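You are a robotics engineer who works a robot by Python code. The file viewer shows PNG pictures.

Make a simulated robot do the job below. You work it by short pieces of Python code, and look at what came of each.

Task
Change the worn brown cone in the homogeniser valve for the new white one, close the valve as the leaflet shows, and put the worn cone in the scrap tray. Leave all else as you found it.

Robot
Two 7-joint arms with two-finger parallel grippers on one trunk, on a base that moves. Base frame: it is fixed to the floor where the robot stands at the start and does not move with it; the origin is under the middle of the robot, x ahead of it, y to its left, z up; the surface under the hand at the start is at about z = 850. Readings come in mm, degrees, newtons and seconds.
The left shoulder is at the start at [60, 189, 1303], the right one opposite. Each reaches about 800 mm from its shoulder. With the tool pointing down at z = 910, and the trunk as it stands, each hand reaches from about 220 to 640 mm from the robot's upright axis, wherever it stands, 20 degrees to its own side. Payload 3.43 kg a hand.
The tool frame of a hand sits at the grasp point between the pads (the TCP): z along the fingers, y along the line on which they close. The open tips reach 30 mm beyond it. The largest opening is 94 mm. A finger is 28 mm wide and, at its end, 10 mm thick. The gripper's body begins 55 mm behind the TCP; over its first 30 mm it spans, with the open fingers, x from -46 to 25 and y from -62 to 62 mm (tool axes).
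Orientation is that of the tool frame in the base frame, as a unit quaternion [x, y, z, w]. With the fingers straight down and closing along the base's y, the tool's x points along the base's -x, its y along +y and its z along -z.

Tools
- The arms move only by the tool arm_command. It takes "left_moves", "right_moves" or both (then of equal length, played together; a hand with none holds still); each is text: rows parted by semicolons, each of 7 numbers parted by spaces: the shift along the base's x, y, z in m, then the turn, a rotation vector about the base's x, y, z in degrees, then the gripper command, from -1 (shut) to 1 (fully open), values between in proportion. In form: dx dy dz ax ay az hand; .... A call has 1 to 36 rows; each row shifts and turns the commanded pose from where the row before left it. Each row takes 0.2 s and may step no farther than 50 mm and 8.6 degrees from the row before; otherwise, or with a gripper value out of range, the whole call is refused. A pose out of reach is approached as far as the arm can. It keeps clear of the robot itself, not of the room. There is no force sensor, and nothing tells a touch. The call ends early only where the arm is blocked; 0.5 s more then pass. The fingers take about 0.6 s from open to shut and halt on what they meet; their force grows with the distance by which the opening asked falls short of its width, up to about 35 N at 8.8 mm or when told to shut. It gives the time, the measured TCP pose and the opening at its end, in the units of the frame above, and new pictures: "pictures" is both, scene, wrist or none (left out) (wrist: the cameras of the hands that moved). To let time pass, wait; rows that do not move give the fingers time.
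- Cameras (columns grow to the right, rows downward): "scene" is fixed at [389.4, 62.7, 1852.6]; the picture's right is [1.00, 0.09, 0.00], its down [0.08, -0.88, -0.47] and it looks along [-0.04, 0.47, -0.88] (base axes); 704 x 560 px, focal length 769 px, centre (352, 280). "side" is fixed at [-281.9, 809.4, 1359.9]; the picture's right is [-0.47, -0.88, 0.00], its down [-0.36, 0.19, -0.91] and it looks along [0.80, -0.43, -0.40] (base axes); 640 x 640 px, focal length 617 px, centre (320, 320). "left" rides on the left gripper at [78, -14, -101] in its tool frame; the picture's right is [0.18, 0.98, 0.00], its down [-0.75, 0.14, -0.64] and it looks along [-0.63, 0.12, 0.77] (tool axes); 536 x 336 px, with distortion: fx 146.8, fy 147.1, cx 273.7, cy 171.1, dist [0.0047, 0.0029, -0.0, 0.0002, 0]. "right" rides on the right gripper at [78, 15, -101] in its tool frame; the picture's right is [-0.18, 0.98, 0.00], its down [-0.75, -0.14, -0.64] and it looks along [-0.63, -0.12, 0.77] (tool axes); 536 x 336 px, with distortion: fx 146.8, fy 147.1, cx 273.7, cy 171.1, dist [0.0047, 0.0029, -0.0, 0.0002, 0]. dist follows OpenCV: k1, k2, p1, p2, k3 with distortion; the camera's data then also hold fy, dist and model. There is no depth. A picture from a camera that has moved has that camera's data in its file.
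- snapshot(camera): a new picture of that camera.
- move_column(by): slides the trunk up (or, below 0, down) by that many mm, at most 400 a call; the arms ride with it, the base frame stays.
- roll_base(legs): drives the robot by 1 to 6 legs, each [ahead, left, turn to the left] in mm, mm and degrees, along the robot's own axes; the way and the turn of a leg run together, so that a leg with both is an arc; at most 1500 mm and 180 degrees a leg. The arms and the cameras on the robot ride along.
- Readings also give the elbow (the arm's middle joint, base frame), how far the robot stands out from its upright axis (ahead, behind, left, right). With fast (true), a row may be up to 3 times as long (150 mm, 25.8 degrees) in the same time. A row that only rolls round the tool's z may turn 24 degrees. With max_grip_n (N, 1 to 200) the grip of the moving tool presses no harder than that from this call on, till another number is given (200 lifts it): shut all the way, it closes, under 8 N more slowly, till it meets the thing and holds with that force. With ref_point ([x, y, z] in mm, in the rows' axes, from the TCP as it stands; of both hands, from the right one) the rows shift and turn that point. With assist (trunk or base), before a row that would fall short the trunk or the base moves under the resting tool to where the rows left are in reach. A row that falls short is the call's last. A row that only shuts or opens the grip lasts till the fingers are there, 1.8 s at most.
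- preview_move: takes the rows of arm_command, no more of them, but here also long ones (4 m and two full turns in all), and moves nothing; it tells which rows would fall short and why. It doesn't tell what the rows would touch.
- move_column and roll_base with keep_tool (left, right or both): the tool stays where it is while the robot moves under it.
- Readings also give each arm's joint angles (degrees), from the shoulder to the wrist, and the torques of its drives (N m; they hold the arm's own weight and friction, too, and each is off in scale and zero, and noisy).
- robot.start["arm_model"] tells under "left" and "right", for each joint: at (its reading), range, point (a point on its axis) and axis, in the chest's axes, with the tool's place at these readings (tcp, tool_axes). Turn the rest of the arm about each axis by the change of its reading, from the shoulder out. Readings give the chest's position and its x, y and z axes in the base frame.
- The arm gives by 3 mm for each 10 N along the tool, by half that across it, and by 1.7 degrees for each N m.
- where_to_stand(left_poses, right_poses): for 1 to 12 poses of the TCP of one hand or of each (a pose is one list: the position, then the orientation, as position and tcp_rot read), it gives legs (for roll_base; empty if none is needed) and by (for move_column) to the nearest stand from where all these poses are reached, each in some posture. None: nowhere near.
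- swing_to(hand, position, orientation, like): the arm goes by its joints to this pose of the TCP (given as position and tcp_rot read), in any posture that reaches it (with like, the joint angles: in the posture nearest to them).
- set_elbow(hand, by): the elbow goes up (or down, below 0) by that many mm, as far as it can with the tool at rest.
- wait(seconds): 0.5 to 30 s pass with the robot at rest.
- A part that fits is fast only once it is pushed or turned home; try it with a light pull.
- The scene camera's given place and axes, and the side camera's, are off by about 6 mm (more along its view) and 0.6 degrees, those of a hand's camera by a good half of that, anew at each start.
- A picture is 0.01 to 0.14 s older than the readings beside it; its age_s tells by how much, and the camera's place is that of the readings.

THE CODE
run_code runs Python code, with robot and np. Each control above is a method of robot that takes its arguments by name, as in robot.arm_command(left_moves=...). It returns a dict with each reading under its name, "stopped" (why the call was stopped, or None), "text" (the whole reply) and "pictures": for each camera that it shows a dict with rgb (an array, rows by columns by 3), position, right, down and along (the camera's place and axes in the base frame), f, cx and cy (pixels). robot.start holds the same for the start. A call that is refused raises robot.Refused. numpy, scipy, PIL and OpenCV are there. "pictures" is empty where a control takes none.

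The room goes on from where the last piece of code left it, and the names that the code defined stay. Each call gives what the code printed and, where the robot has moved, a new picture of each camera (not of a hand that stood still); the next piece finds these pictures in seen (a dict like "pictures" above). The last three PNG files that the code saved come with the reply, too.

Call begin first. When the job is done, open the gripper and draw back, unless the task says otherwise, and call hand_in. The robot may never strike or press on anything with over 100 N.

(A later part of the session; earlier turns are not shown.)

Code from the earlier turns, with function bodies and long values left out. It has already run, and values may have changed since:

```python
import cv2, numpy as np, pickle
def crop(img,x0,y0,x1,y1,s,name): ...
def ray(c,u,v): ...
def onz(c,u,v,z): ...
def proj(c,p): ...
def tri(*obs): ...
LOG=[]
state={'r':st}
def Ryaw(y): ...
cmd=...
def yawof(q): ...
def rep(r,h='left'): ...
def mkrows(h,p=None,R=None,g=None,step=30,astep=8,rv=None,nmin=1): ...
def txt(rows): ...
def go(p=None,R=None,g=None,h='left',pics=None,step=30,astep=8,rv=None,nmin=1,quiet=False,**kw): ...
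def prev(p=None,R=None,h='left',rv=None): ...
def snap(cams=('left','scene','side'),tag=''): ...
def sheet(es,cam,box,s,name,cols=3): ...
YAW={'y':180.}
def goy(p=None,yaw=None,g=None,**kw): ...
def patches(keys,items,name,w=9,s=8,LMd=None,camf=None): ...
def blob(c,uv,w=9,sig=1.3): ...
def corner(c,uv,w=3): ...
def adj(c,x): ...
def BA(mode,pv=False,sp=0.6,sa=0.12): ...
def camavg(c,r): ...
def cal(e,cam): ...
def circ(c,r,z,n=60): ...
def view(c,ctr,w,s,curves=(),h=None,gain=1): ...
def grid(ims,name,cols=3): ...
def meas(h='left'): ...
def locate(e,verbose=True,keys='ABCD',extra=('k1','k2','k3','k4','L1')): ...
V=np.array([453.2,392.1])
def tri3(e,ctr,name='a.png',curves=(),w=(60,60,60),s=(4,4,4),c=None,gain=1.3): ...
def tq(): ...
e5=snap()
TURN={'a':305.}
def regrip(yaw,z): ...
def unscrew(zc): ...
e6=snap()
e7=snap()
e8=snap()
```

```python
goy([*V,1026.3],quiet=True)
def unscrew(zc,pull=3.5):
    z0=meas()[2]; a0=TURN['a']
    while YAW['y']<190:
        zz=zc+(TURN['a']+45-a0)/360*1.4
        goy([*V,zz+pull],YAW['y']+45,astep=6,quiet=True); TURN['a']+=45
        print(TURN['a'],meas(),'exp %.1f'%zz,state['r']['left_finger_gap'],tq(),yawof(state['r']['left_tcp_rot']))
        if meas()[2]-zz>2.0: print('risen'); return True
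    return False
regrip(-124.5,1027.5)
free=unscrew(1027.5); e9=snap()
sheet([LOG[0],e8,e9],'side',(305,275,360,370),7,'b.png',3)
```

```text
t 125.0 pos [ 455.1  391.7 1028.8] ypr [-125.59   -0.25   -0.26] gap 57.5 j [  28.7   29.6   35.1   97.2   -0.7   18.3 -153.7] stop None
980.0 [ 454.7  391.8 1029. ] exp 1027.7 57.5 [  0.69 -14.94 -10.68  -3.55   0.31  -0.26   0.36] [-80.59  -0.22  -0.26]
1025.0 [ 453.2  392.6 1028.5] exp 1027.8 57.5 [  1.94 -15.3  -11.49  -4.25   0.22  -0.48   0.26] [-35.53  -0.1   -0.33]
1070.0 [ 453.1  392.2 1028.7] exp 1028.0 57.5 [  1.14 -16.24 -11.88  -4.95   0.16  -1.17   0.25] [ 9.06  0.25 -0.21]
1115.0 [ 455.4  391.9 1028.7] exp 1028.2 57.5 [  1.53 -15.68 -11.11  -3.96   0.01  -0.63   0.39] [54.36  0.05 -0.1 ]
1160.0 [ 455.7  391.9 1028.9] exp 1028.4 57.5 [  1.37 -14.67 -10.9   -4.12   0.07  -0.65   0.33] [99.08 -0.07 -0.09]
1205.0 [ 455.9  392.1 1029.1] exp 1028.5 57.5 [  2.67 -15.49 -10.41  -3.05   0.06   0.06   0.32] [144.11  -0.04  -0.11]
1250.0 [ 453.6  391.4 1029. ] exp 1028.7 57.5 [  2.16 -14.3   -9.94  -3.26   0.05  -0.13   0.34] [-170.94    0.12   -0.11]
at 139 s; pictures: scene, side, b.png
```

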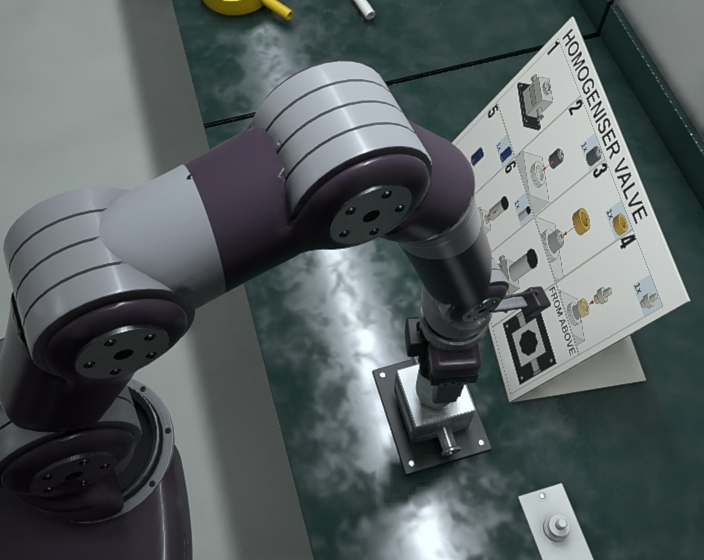

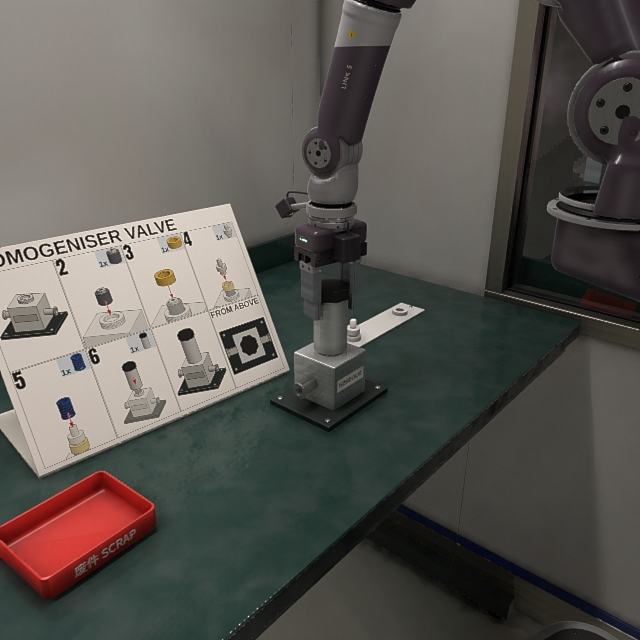

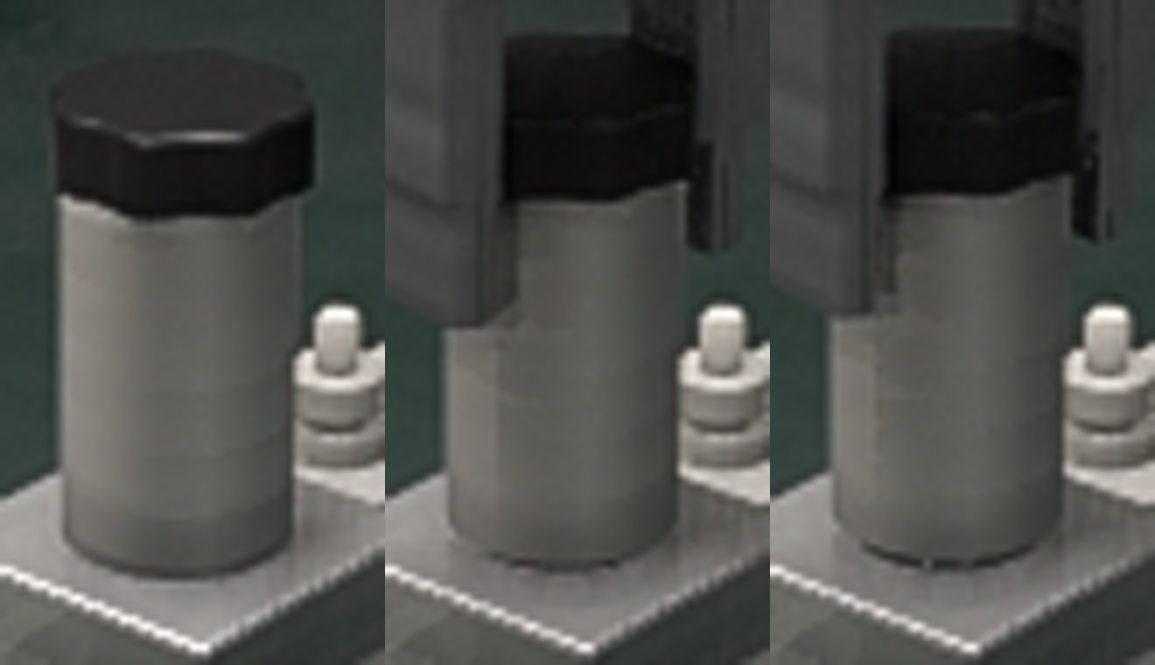

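```python
def rebase(verbose=True):
    e=snap(); c=locate(e,verbose); cmd['left'][0]=c['tcp'].copy()
    yw=yawof(state['r']['left_tcp_rot'])[0]; d=(yw-YAW['y']+180)%360-180; YAW['y']+=d
    cmd['left'][1]=Ryaw(YAW['y'])
    return e,c
def regrip(yaw,z):
    goy([*V,z],quiet=True); goy(g=0.75,quiet=True); goy(None,yaw,quiet=True); rebase(); goy([*V,z],yaw,quiet=True); goy(g=-1)
regrip(-124.5,1028.7)
free=unscrew(1028.7); e10=snap()
sheet([LOG[0],e9,e10],'side',(305,275,360,370),7,'b.png',3)
```

```text
vis tcp [ 452.34  392.39 1028.49] read [ 452.8  393.2 1028.9] shift [-0.34 -0.25  0.19] [('A', 0.2), ('C', 0.2), ('D', 0.1), ('k1', 0.1), ('k2', 0.2), ('k4', 0.0), ('L1', 0.5)]
t 149.9 pos [ 455.3  392.4 1027.5] ypr [-124.21   -0.05   -0.15] gap 57.1 j [  28.8   29.4   35.6   96.9   -0.4   18.1 -152.7] stop None
1295.0 [ 455.2  392.4 1027.8] exp 1028.9 57.1 [  0.24 -16.19 -12.29  -4.79   0.36  -0.45   0.33] [-79.61  -0.06  -0.25]
1340.0 [ 455.1  392.4 1027.9] exp 1029.0 57.1 [  0.32 -16.29 -11.43  -4.3    0.21  -0.69   0.35] [-34.66  -0.07  -0.22]
1385.0 [ 452.7  392.7 1027.5] exp 1029.2 57.1 [  1.19 -16.22 -11.93  -4.83   0.19  -0.67   0.33] [10.67  0.02 -0.23]
1430.0 [ 452.8  392.6 1027.7] exp 1029.4 57.1 [  1.12 -16.04 -12.17  -4.76   0.18  -0.66   0.36] [55.38  0.11 -0.2 ]
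1475.0 [ 455.7  392.7 1030.8] exp 1029.6 57.1 [  1.02 -13.59  -8.74  -2.55   0.25  -0.03   0.28] [100.71  -0.09   0.07]
1520.0 [ 455.3  392.2 1030.9] exp 1029.8 57.1 [  0.64 -13.04  -9.21  -2.87   0.19  -0.04   0.32] [145.34  -0.22   0.07]
1565.0 [ 455.1  392.5 1030.8] exp 1029.9 57.1 [  0.58 -13.08  -9.2   -2.7    0.2   -0.07   0.33] [-169.79   -0.47    0.07]
at 164 s; pictures: scene, side, b.png
```

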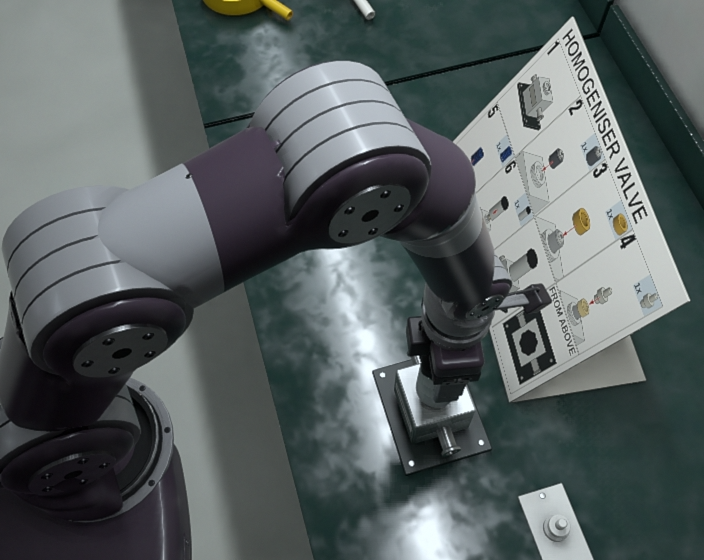

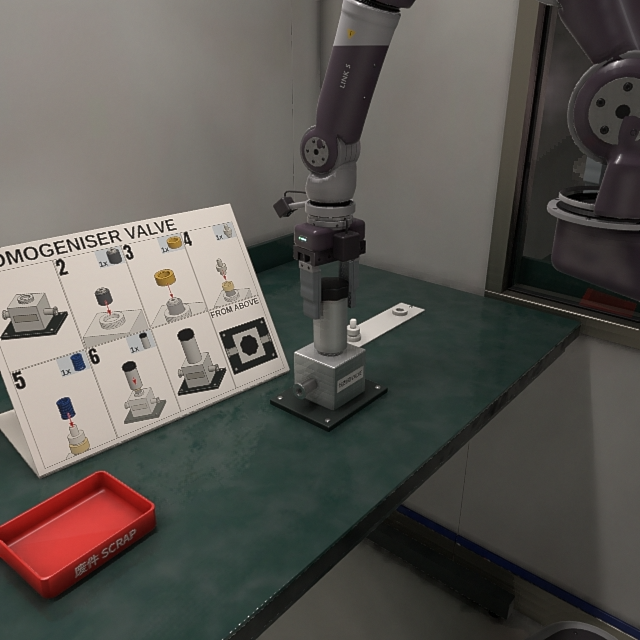

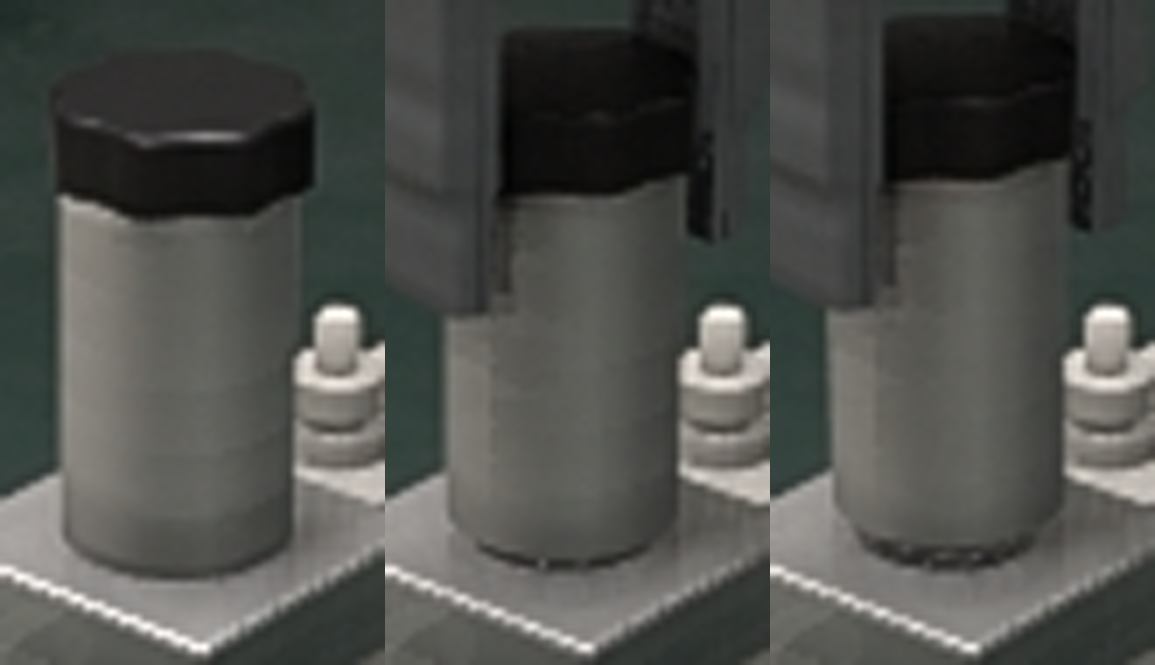

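```python
c=locate(e10); print(cmd['left'][0])
goy([*V,1050],step=5); print(tq()); e=snap(); c=locate(e)
goy([*V,1080],step=6); print(tq()); e11=snap(); c=locate(e11)
sheet([e,e11],'side',(295,250,365,370),7,'b.png',2)
```

```text
vis tcp [ 454.34  392.45 1030.98] read [ 455.1  392.5 1030.8] shift [-0.44 -0.67  0.16] [('B', 0.4), ('C', 0.3), ('D', 0.0), ('k1', 0.0)]
[ 453.2   392.1  1033.42]
t 164.7 pos [ 455.4  391.7 1047.5] ypr [-169.9    -0.48    0.19] gap 57.1 j [ 28.8  26.3  34.8  98.2   0.   21.1 161.3] stop None
[  0.91 -12.87  -9.3   -3.14   0.17  -0.06   0.32]
vis tcp [ 453.98  392.8  1047.99] read [ 455.4  391.7 1047.5] shift [-0.22  0.64 -0.01] [('A', 0.1), ('B', 0.4), ('C', 0.3), ('D', 0.1), ('k1', 0.1), ('L1', 3.6)]
t 165.9 pos [ 454.3  393.3 1078.5] ypr [-169.9    -0.47    0.07] gap 57.1 j [ 28.8  22.1  33.  100.2   0.   25.  161.4] stop None
[  0.71 -12.28  -9.37  -3.56   0.23  -0.03   0.28]
vis tcp [ 454.3   392.33 1078.55] read [ 454.3  393.3 1078.5] shift [0.42 0.07 0.31] [('A', 0.3), ('B', 0.5), ('C', 0.3), ('D', 0.1), ('k1', 0.1), ('k3', 0.0), ('L1', 1.8)]
at 166 s; pictures: scene, left, side, b.png
```

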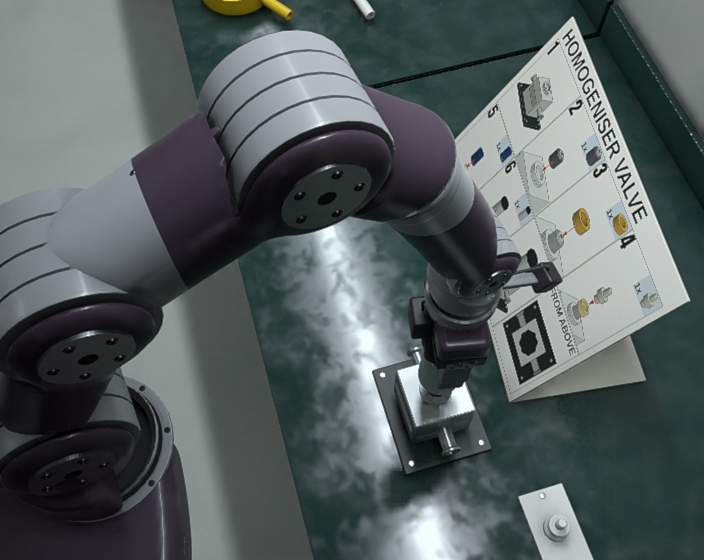

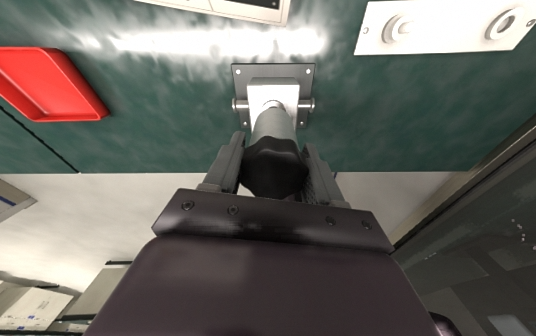

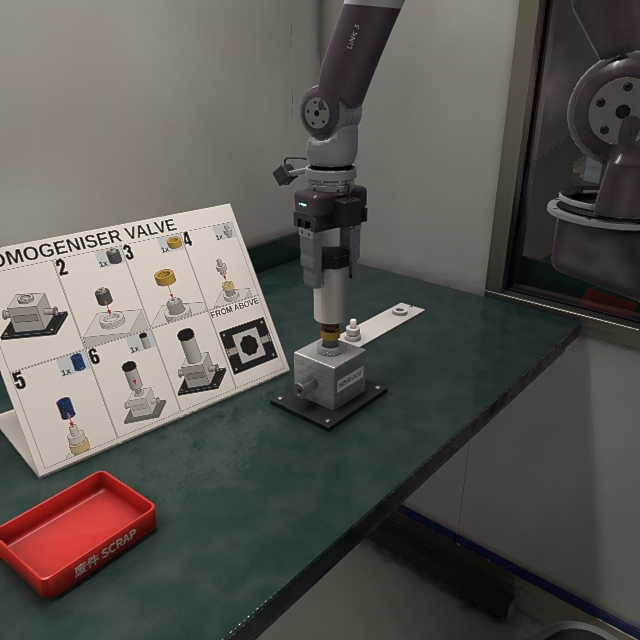

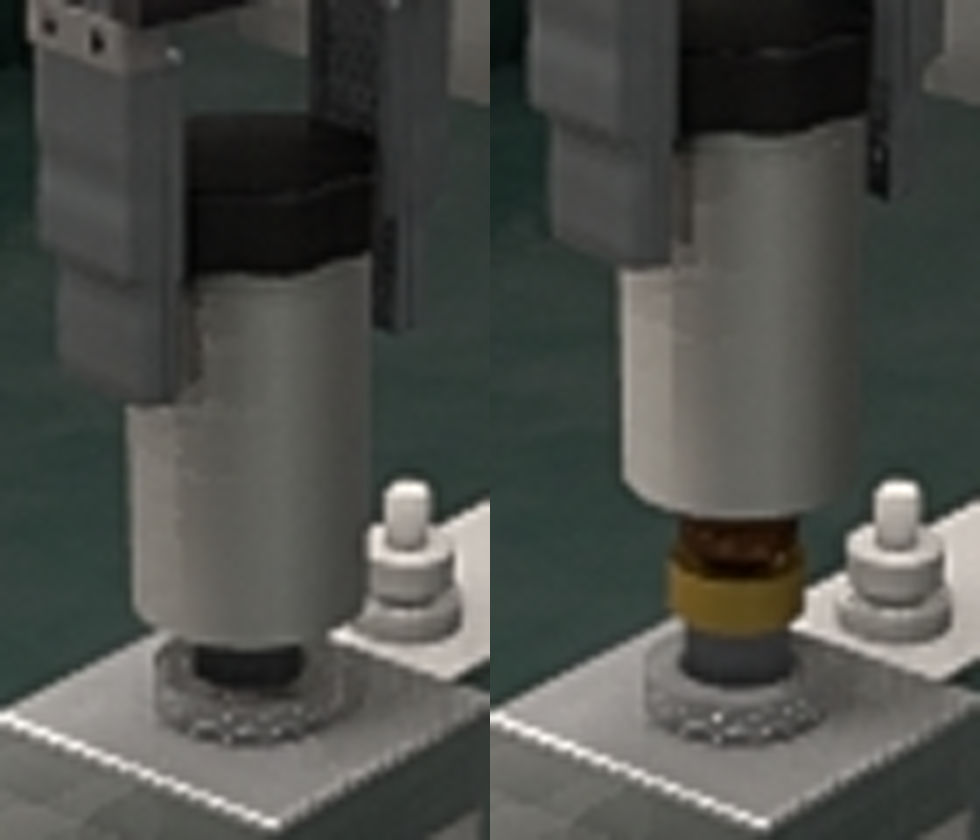

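```python
goy([452.6,392.1,1145],step=8); print(tq()); e12=snap(); c=locate(e12)
sheet([e12],'side',(295,230,365,370),7,'b.png',1)
```

```text
t 168.1 pos [ 454.1  392.4 1142. ] ypr [-169.9    -0.48    0.19] gap 57.0 j [ 28.8  14.4  28.4 102.9   0.   34.7 161.4] stop None
[  0.84 -11.23  -9.47  -4.19   0.2   -0.21   0.3 ]
vis tcp [ 453.72  392.01 1143.06] read [ 454.1  392.4 1142. ] shift [-0.3   0.02  0.81] [('A', 0.1), ('B', 0.2), ('C', 0.1), ('D', 0.1), ('k1', 0.1), ('k3', 0.0), ('L1', 1.7)]
at 168 s; pictures: scene, left, side, b.png
```

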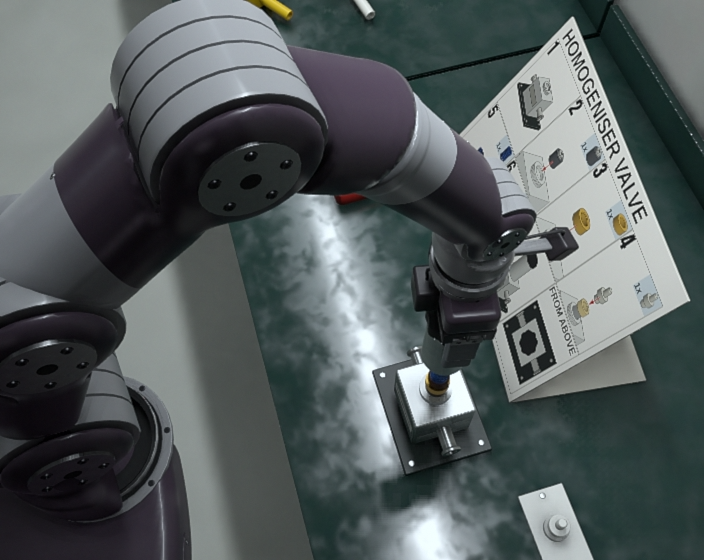

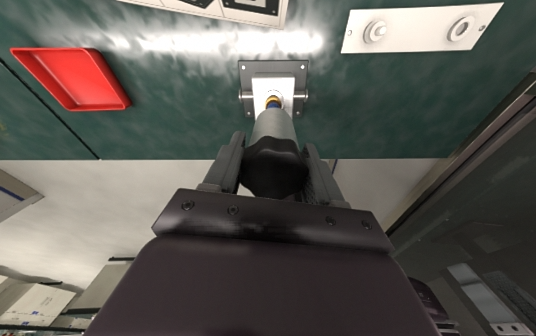

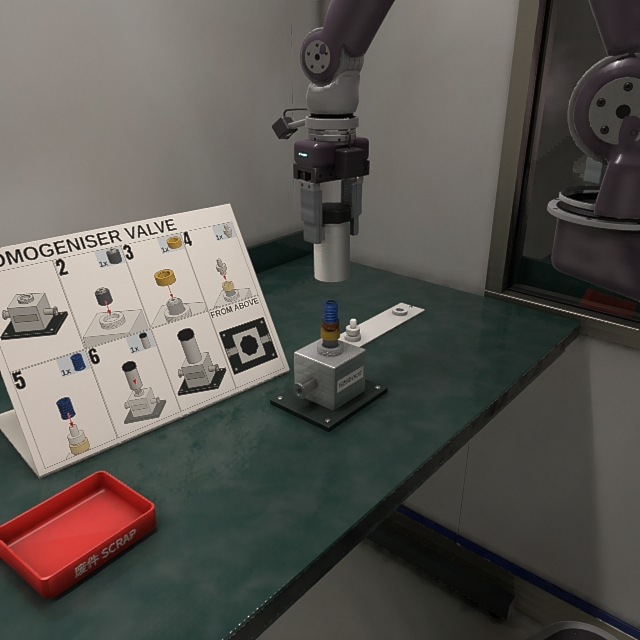

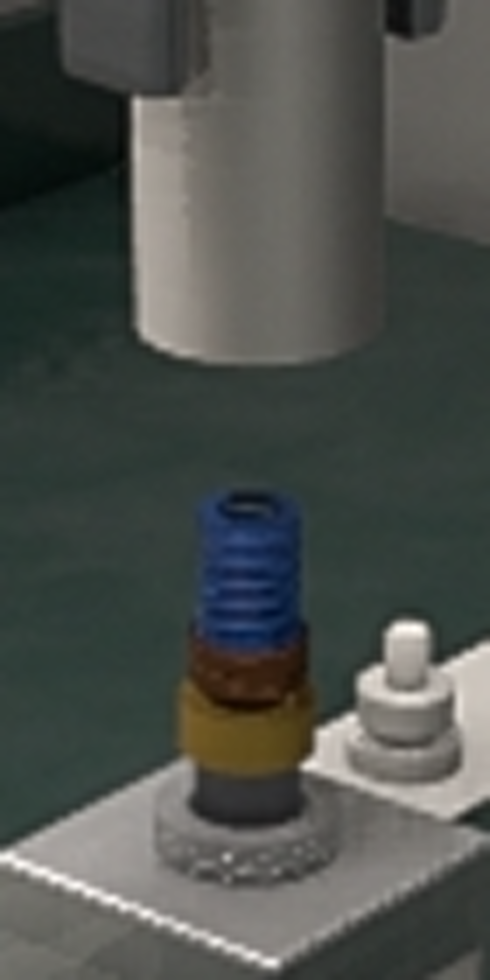

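```python
zt=1143.
cu=[circ([453.7,392],25,zt-89),circ(V,11,1011,24),circ(V,12.5,979,24),circ(V,14.5,967,24),circ(V,14.5,953,24),circ(V,19,940,24)]
tri3(e12,[*V,995],curves=cu,w=(50,50,25),s=(8,8,16))
CAPXY=np.array([345.,570.])
goy([*CAPXY,1145],100.5); goy(None,10.5)
goy([*CAPXY,965],step=25); e=snap(); c=locate(e); print(tq())
```

```text
t 171.1 pos [ 344.2  570.9 1142.1] ypr [100.3    0.09  -0.07] gap 57.0 j [60.1 22.4 25.  92.7  0.2 39.7 40.2] stop None
t 174.0 pos [ 344.   570.8 1142.1] ypr [10.33 -0.08 -0.35] gap 57.0 j [ 60.2  22.4  25.2  92.4   0.4  40.  -50.2] stop None
t 176.1 pos [345.8 569.5 964.4] ypr [10.44 -0.08 -0.35] gap 57.0 j [ 60.1  46.4  32.   81.9   0.8  19.6 -50.4] stop None
vis tcp [345.95 569.99 963.35] read [345.8 569.5 964.4] shift [ 0.13  0.44 -0.66] [('A', 0.2), ('B', 0.0), ('D', 0.1), ('k1', 1.4)]
[  0.28 -15.12  -8.84  -2.9    0.15  -0.15   0.35]
at 176 s; pictures: scene, left, side
```

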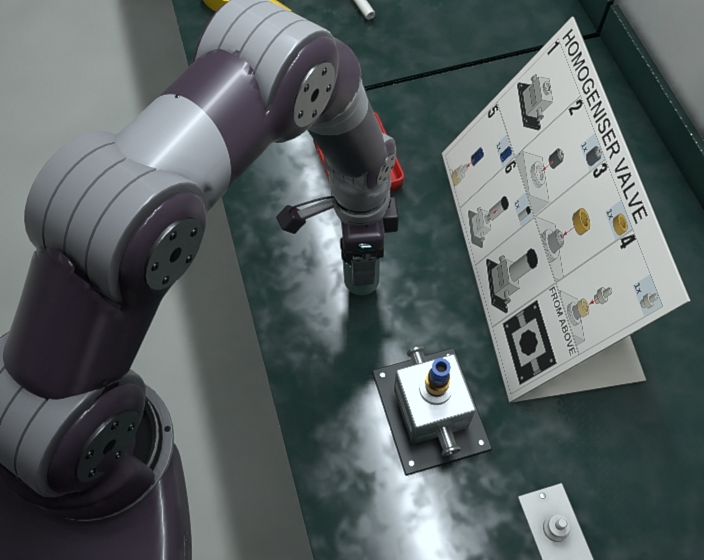

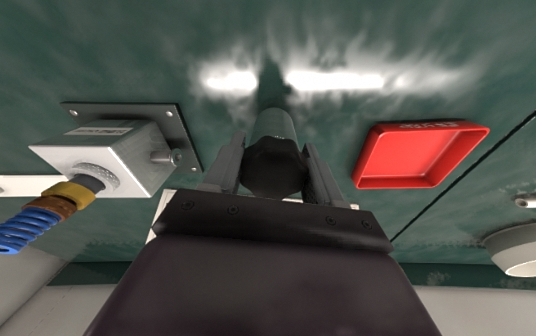

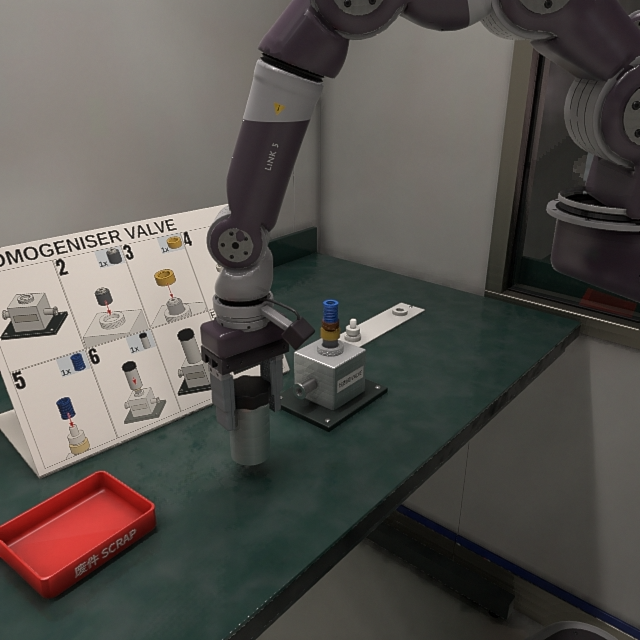

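View /workdir/runs/start0/a.png

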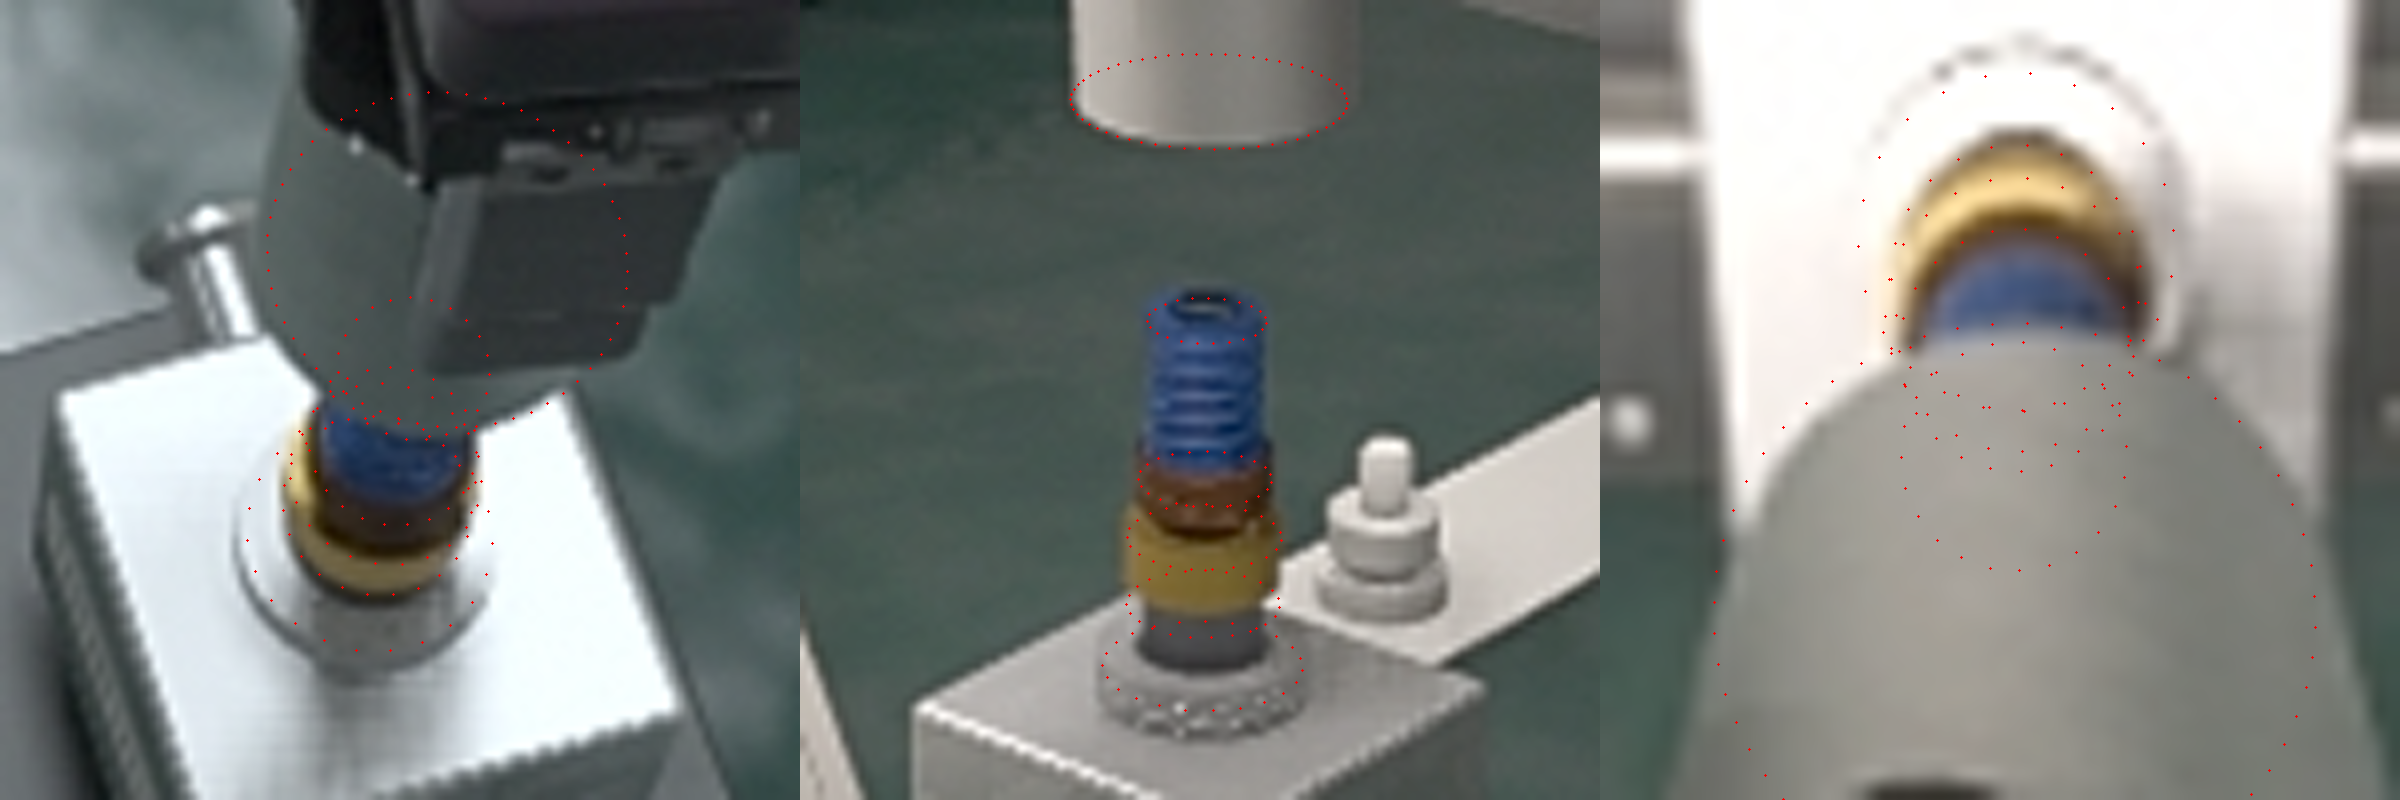

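```python
for z in (952,947,944,942,940,938,936):
    goy([*CAPXY,z],step=6,quiet=True); print(z,meas(),tq())
    if meas()[2]-z>0.8: break
e=snap(); c=locate(e)
tri3(e,[*CAPXY,890],name='d.png',curves=[circ(c['tcp'],25,851)])
```

```text
952 [345.6 570.2 949. ] [  0.7  -16.09  -9.05  -2.36   0.18  -0.11   0.3 ]
947 [345.4 570.7 944.4] [  0.81 -16.54  -9.08  -2.22   0.2   -0.13   0.31]
944 [346.6 570.5 942.9] [  0.75 -16.28  -9.19  -2.65   0.22  -0.1    0.3 ]
942 [345.1 571.2 939.8] [  0.85 -16.65  -9.09  -2.67   0.21  -0.16   0.28]
940 [345.3 570.3 938.8] [  0.66 -15.59  -9.29  -2.83   0.11  -0.01   0.31]
938 [345.7 570.4 938.7] [  0.29 -14.21  -8.47  -2.38   0.2   -0.19   0.32]
936 [345.6 570.5 938.7] [  0.61 -12.16  -6.79  -1.74   0.11  -0.16   0.31]
vis tcp [345.09 569.67 937.45] read [345.6 570.5 938.7] shift [-0.25 -0.51 -0.47] [('A', 0.4), ('B', 0.1), ('D', 0.1)]
at 180 s; pictures: scene, left, side, d.png
```

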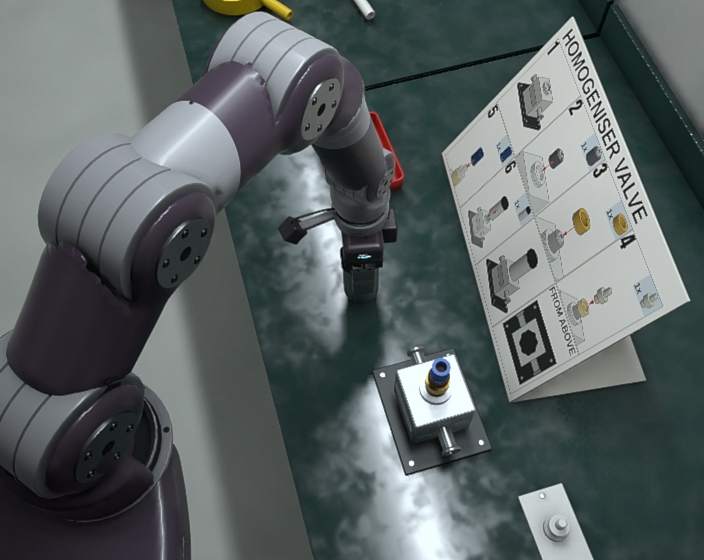

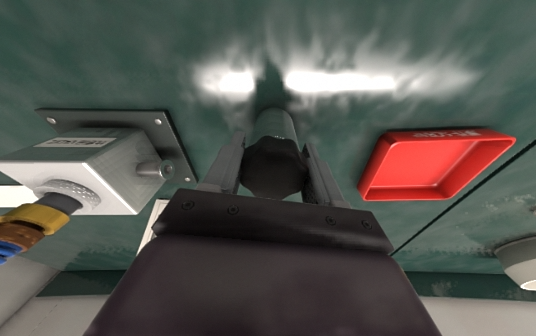

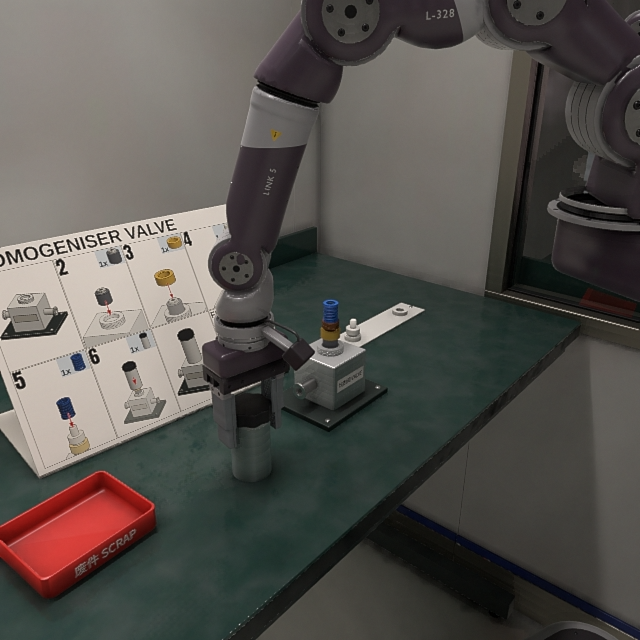

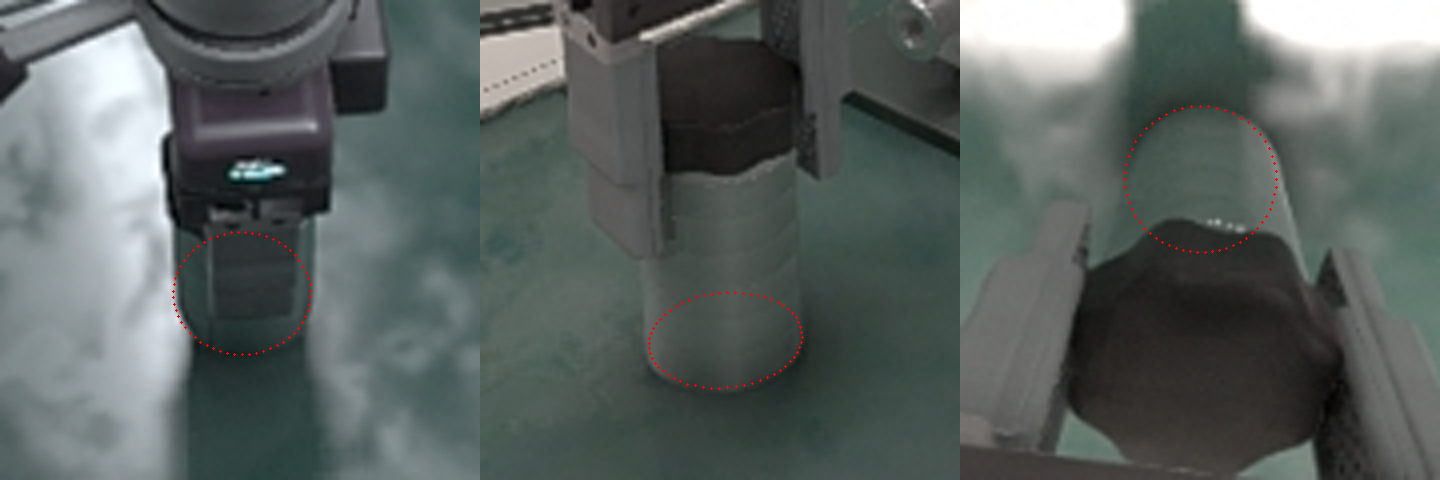

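```python
goy([*CAPXY,939],quiet=True); goy(g=1); goy([*CAPXY,1000],step=15); goy([*CAPXY,1090])
goy([*V,1090],20.5); goy([*V,1055],step=15)
ES=[]
e,c=rebase(); ES.append((e,c))
for yw in (110.5,-69.5):
    goy([*V,1055],yw); e,c=rebase(); ES.append((e,c))
goy([*V,1055],20.5)
def stackcurves(V,n=28): return [circ(V,11,1014,n),circ(V,12.5,982.5,n),circ(V,14.5,967.5,n),circ(V,14.5,956,n),circ(V,20,939,n)]
ims=[view(cal(ES[0][0],'side'),[*V,975],36,7,stackcurves(V),gain=1.4),view(cal(LOG[-4],'scene'),[*V,975],36,7,stackcurves(V),gain=1.4)]+[view(c,[*V,985],28,9,stackcurves(V),gain=1.4) for e,c in ES]
grid(ims,'a.png')
```

```text
t 180.8 pos [345.3 569.9 936.1] ypr [10.44 -0.11 -0.01] gap 93.9 j [ 60.   50.8  32.5  78.9   0.   17.6 -49.6] stop None
t 182.2 pos [345.5 569.  999.8] ypr [10.33 -0.12  0.1 ] gap 93.9 j [ 60.1  40.6  31.5  85.5   0.1  22.1 -49.8] stop None
t 183.2 pos [ 344.2  569.3 1088.2] ypr [10.33 -0.12  0.1 ] gap 93.9 j [ 60.2  28.5  27.8  91.6   0.1  31.9 -49.8] stop None
t 185.2 pos [ 453.1  392.7 1088.6] ypr [20.39 -0.19 -0.27] gap 93.9 j [ 28.9  20.5  32.1 101.7   0.3  25.4  -8.7] stop None
t 186.3 pos [ 454.8  391.8 1054.7] ypr [20.39 -0.16 -0.38] gap 93.9 j [28.9 25.4 34.3 99.3  0.6 20.8 -9. ] stop None
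vis tcp [ 454.57  391.97 1053.25] read [ 454.8  391.8 1054.7] shift [-0.22  0.51 -0.69] [('A', 0.3), ('B', 0.0), ('C', 0.2), ('D', 0.2), ('k1', 0.0), ('k3', 0.0), ('k4', 0.1), ('L1', 0.1)]
t 189.1 pos [ 453.4  390.8 1054.6] ypr [110.46  -0.09   0.07] gap 93.9 j [28.8 25.6 33.7 99.8 -0.4 20.9 82. ] stop None
vis tcp [ 452.56  391.93 1054.23] read [ 453.4  390.8 1054.6] shift [0.09 0.89 0.75] [('B', 0.1), ('C', 0.2), ('L1', 0.1)]
t 194.1 pos [ 453.7  391.2 1054.4] ypr [-69.64  -0.17  -0.44] gap 93.9 j [ 29.   25.4  34.4  99.    0.4  21.6 -99. ] stop None
vis tcp [ 452.1   391.47 1054.9 ] read [ 453.7  391.2 1054.4] shift [-0.91  0.88  0.84] [('A', 0.1), ('D', 0.1), ('k1', 0.1), ('k2', 0.2), ('L1', 0.1)]
t 197.0 pos [ 454.4  393.9 1054.4] ypr [20.73 -0.09 -0.13] gap 93.9 j [29.1 25.4 34.2 99.2  0.2 21.1 -8.6] stop None
at 197 s; pictures: scene, left, side, a.png
```

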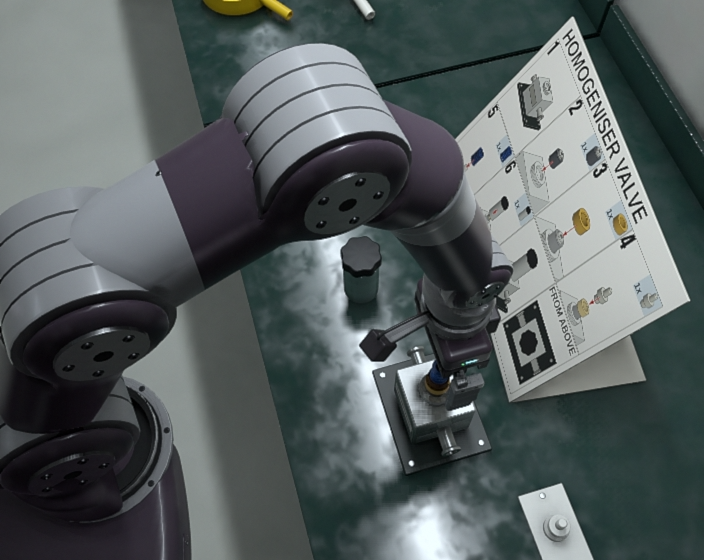

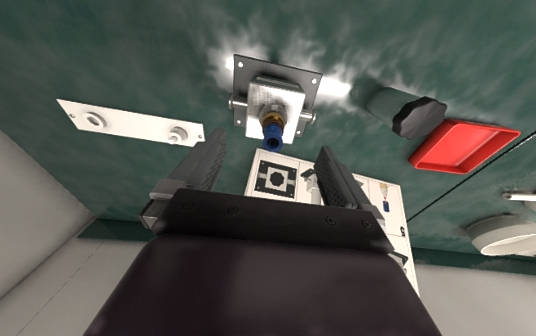

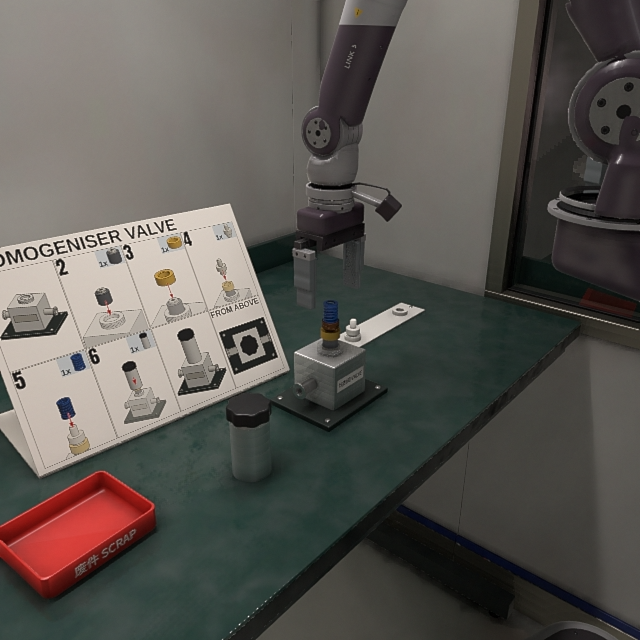

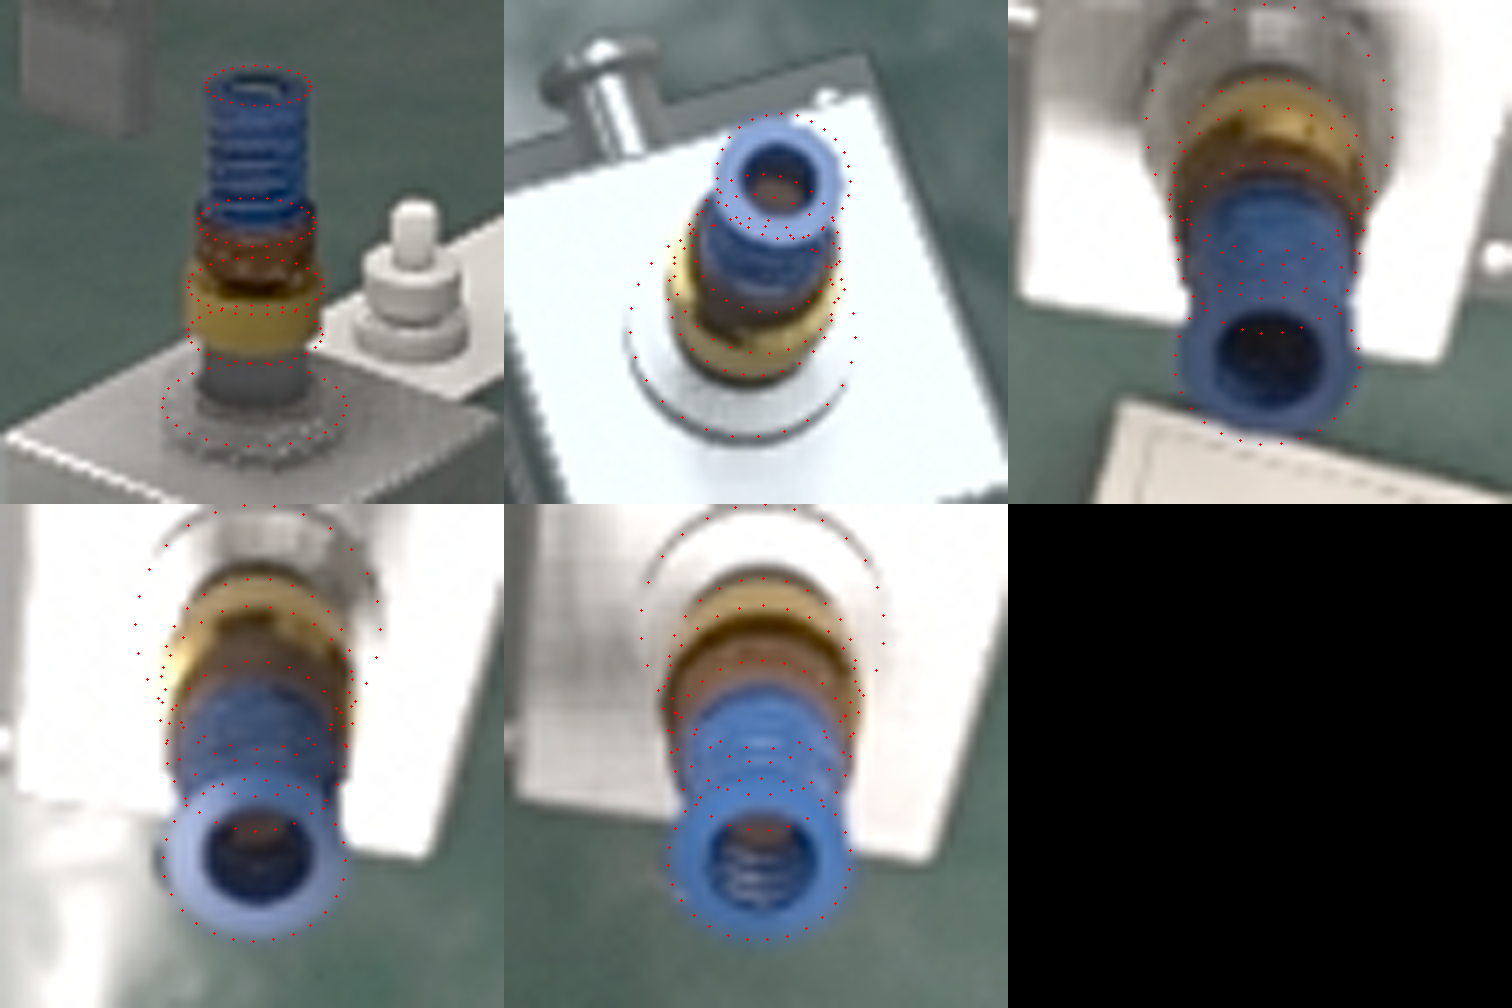

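```python
def G(mm): return mm/47.-1
def servo(p,tol=0.35,n=4,**kw):
    p=np.array(p,float)
    for i in range(n):
        e=snap(); c=locate(e,False); err=p-c['tcp']
        print('  servo err',err,'read',meas()-p)
        if np.abs(err[:2]).max()<tol and abs(err[2])<2*tol: break
        if i<n-1: goy(cmd['left'][0]+err*0.9,quiet=True,**kw)
    cmd['left'][0]=c['tcp'].copy()
    return e,c
goy(g=G(40),quiet=True)
goy([*V,1023],step=8)
e,c=servo([*V,1023])
def fingers(c,gap):
    o=[]
    for s in (-1,1):
        pts=[[x,s*gap/2,30] for x in np.linspace(-12,12,7)]+[[x,s*gap/2,z] for x in (-12,12) for z in np.linspace(0,30,7)]
        o.append(c['tcp']+np.array(pts)@c['Rt'].T)
    return o
tri3(e,[*V,1005],curves=fingers(c,state['r']['left_finger_gap'])+[circ(V,11,1014,24)],w=(40,40,50),s=(6,6,6),c=c,gain=1.6)
```

```text
t 198.7 pos [ 453.5  393.5 1022.2] ypr [20.73  0.02 -0.11] gap 40.6 j [29.1 30.  36.  96.6  0.3 17.4 -8.7] stop None
  servo err [-0.41 -1.06  0.73] read [ 0.3  1.4 -0.8]
  servo err [-0.51  0.82 -0.4 ] read [ 0.3 -0.9 -0.6]
  servo err [-0.56 -0.1  -0.03] read [-0.3  0.8 -0.7]
  servo err [0.25 0.03 0.43] read [0.3 0.3 0.2]
at 200 s; pictures: scene, left, side, a.png
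```

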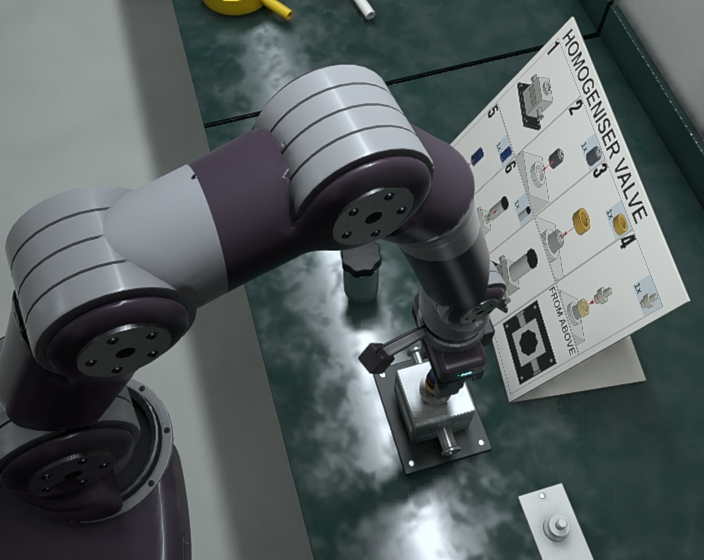

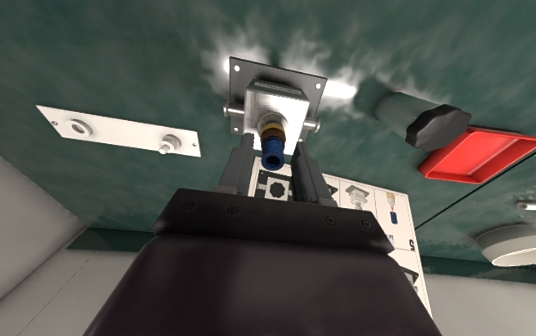

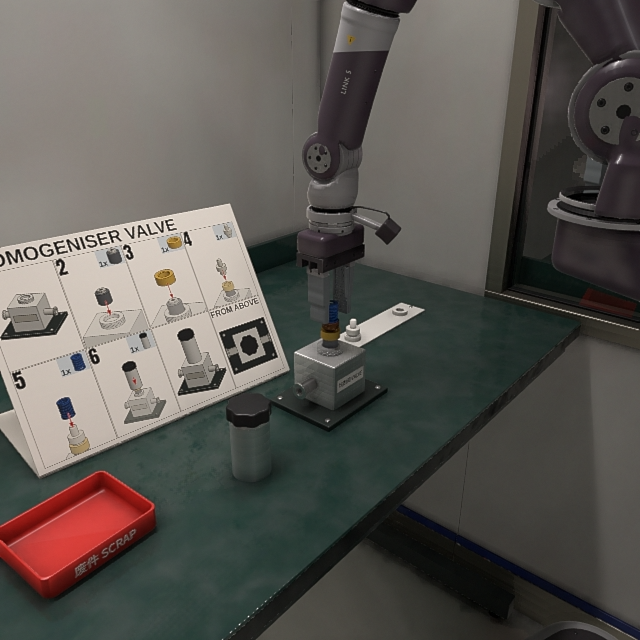

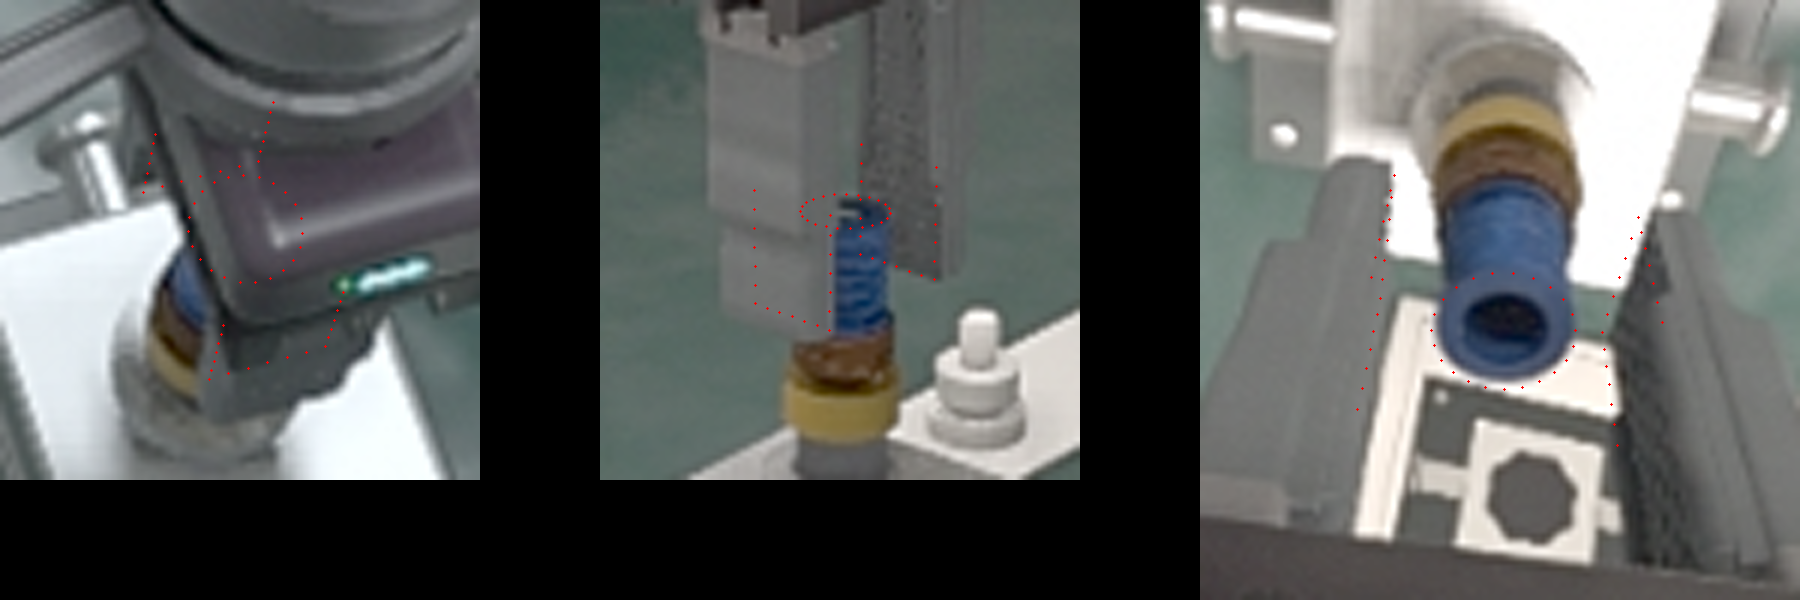

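```python
e_a=e
goy(g=-1,max_grip_n=14); e_b=snap(); c=locate(e_b); SPR_GRIP=c['tcp'].copy()
goy(cmd['left'][0]+[0,0,8],step=3); e_c=snap(); c=locate(e_c)
ims=[view(cal(e,'side'),[*V,995],36,7,gain=1.5) for e in (e_a,e_b,e_c)]+[view(cal(e,'left'),[*V,1000],36,7,gain=1.5) for e in (e_a,e_b,e_c)]
grid(ims,'a.png')
```

```text
t 201.8 pos [ 452.8  392.5 1021.8] ypr [20.73  0.06 -0.34] gap 21.2 j [29.3 29.9 36.  96.8  1.1 17.2 -9.6] stop None
vis tcp [ 452.83  392.82 1022.6 ] read [ 452.8  392.5 1021.8] shift [-0.    0.02  0.79] [('A', 0.2), ('B', 0.1), ('C', 0.1), ('D', 0.9), ('k1', 0.1), ('k2', 0.1), ('k3', 0.1), ('k4', 0.5)]
t 202.7 pos [ 453.3  392.4 1030.8] ypr [20.73 -0.07 -0.25] gap 21.2 j [29.1 28.7 35.6 97.5  1.  18.1 -9.4] stop None
vis tcp [ 453.61  392.41 1030.46] read [ 453.3  392.4 1030.8] shift [ 0.23  0.12 -0.03] [('A', 0.1), ('B', 0.1), ('C', 0.2), ('D', 0.6), ('k1', 0.2), ('k2', 0.4), ('k3', 0.1), ('k4', 0.1)]
at 203 s; pictures: scene, left, side, a.png
```

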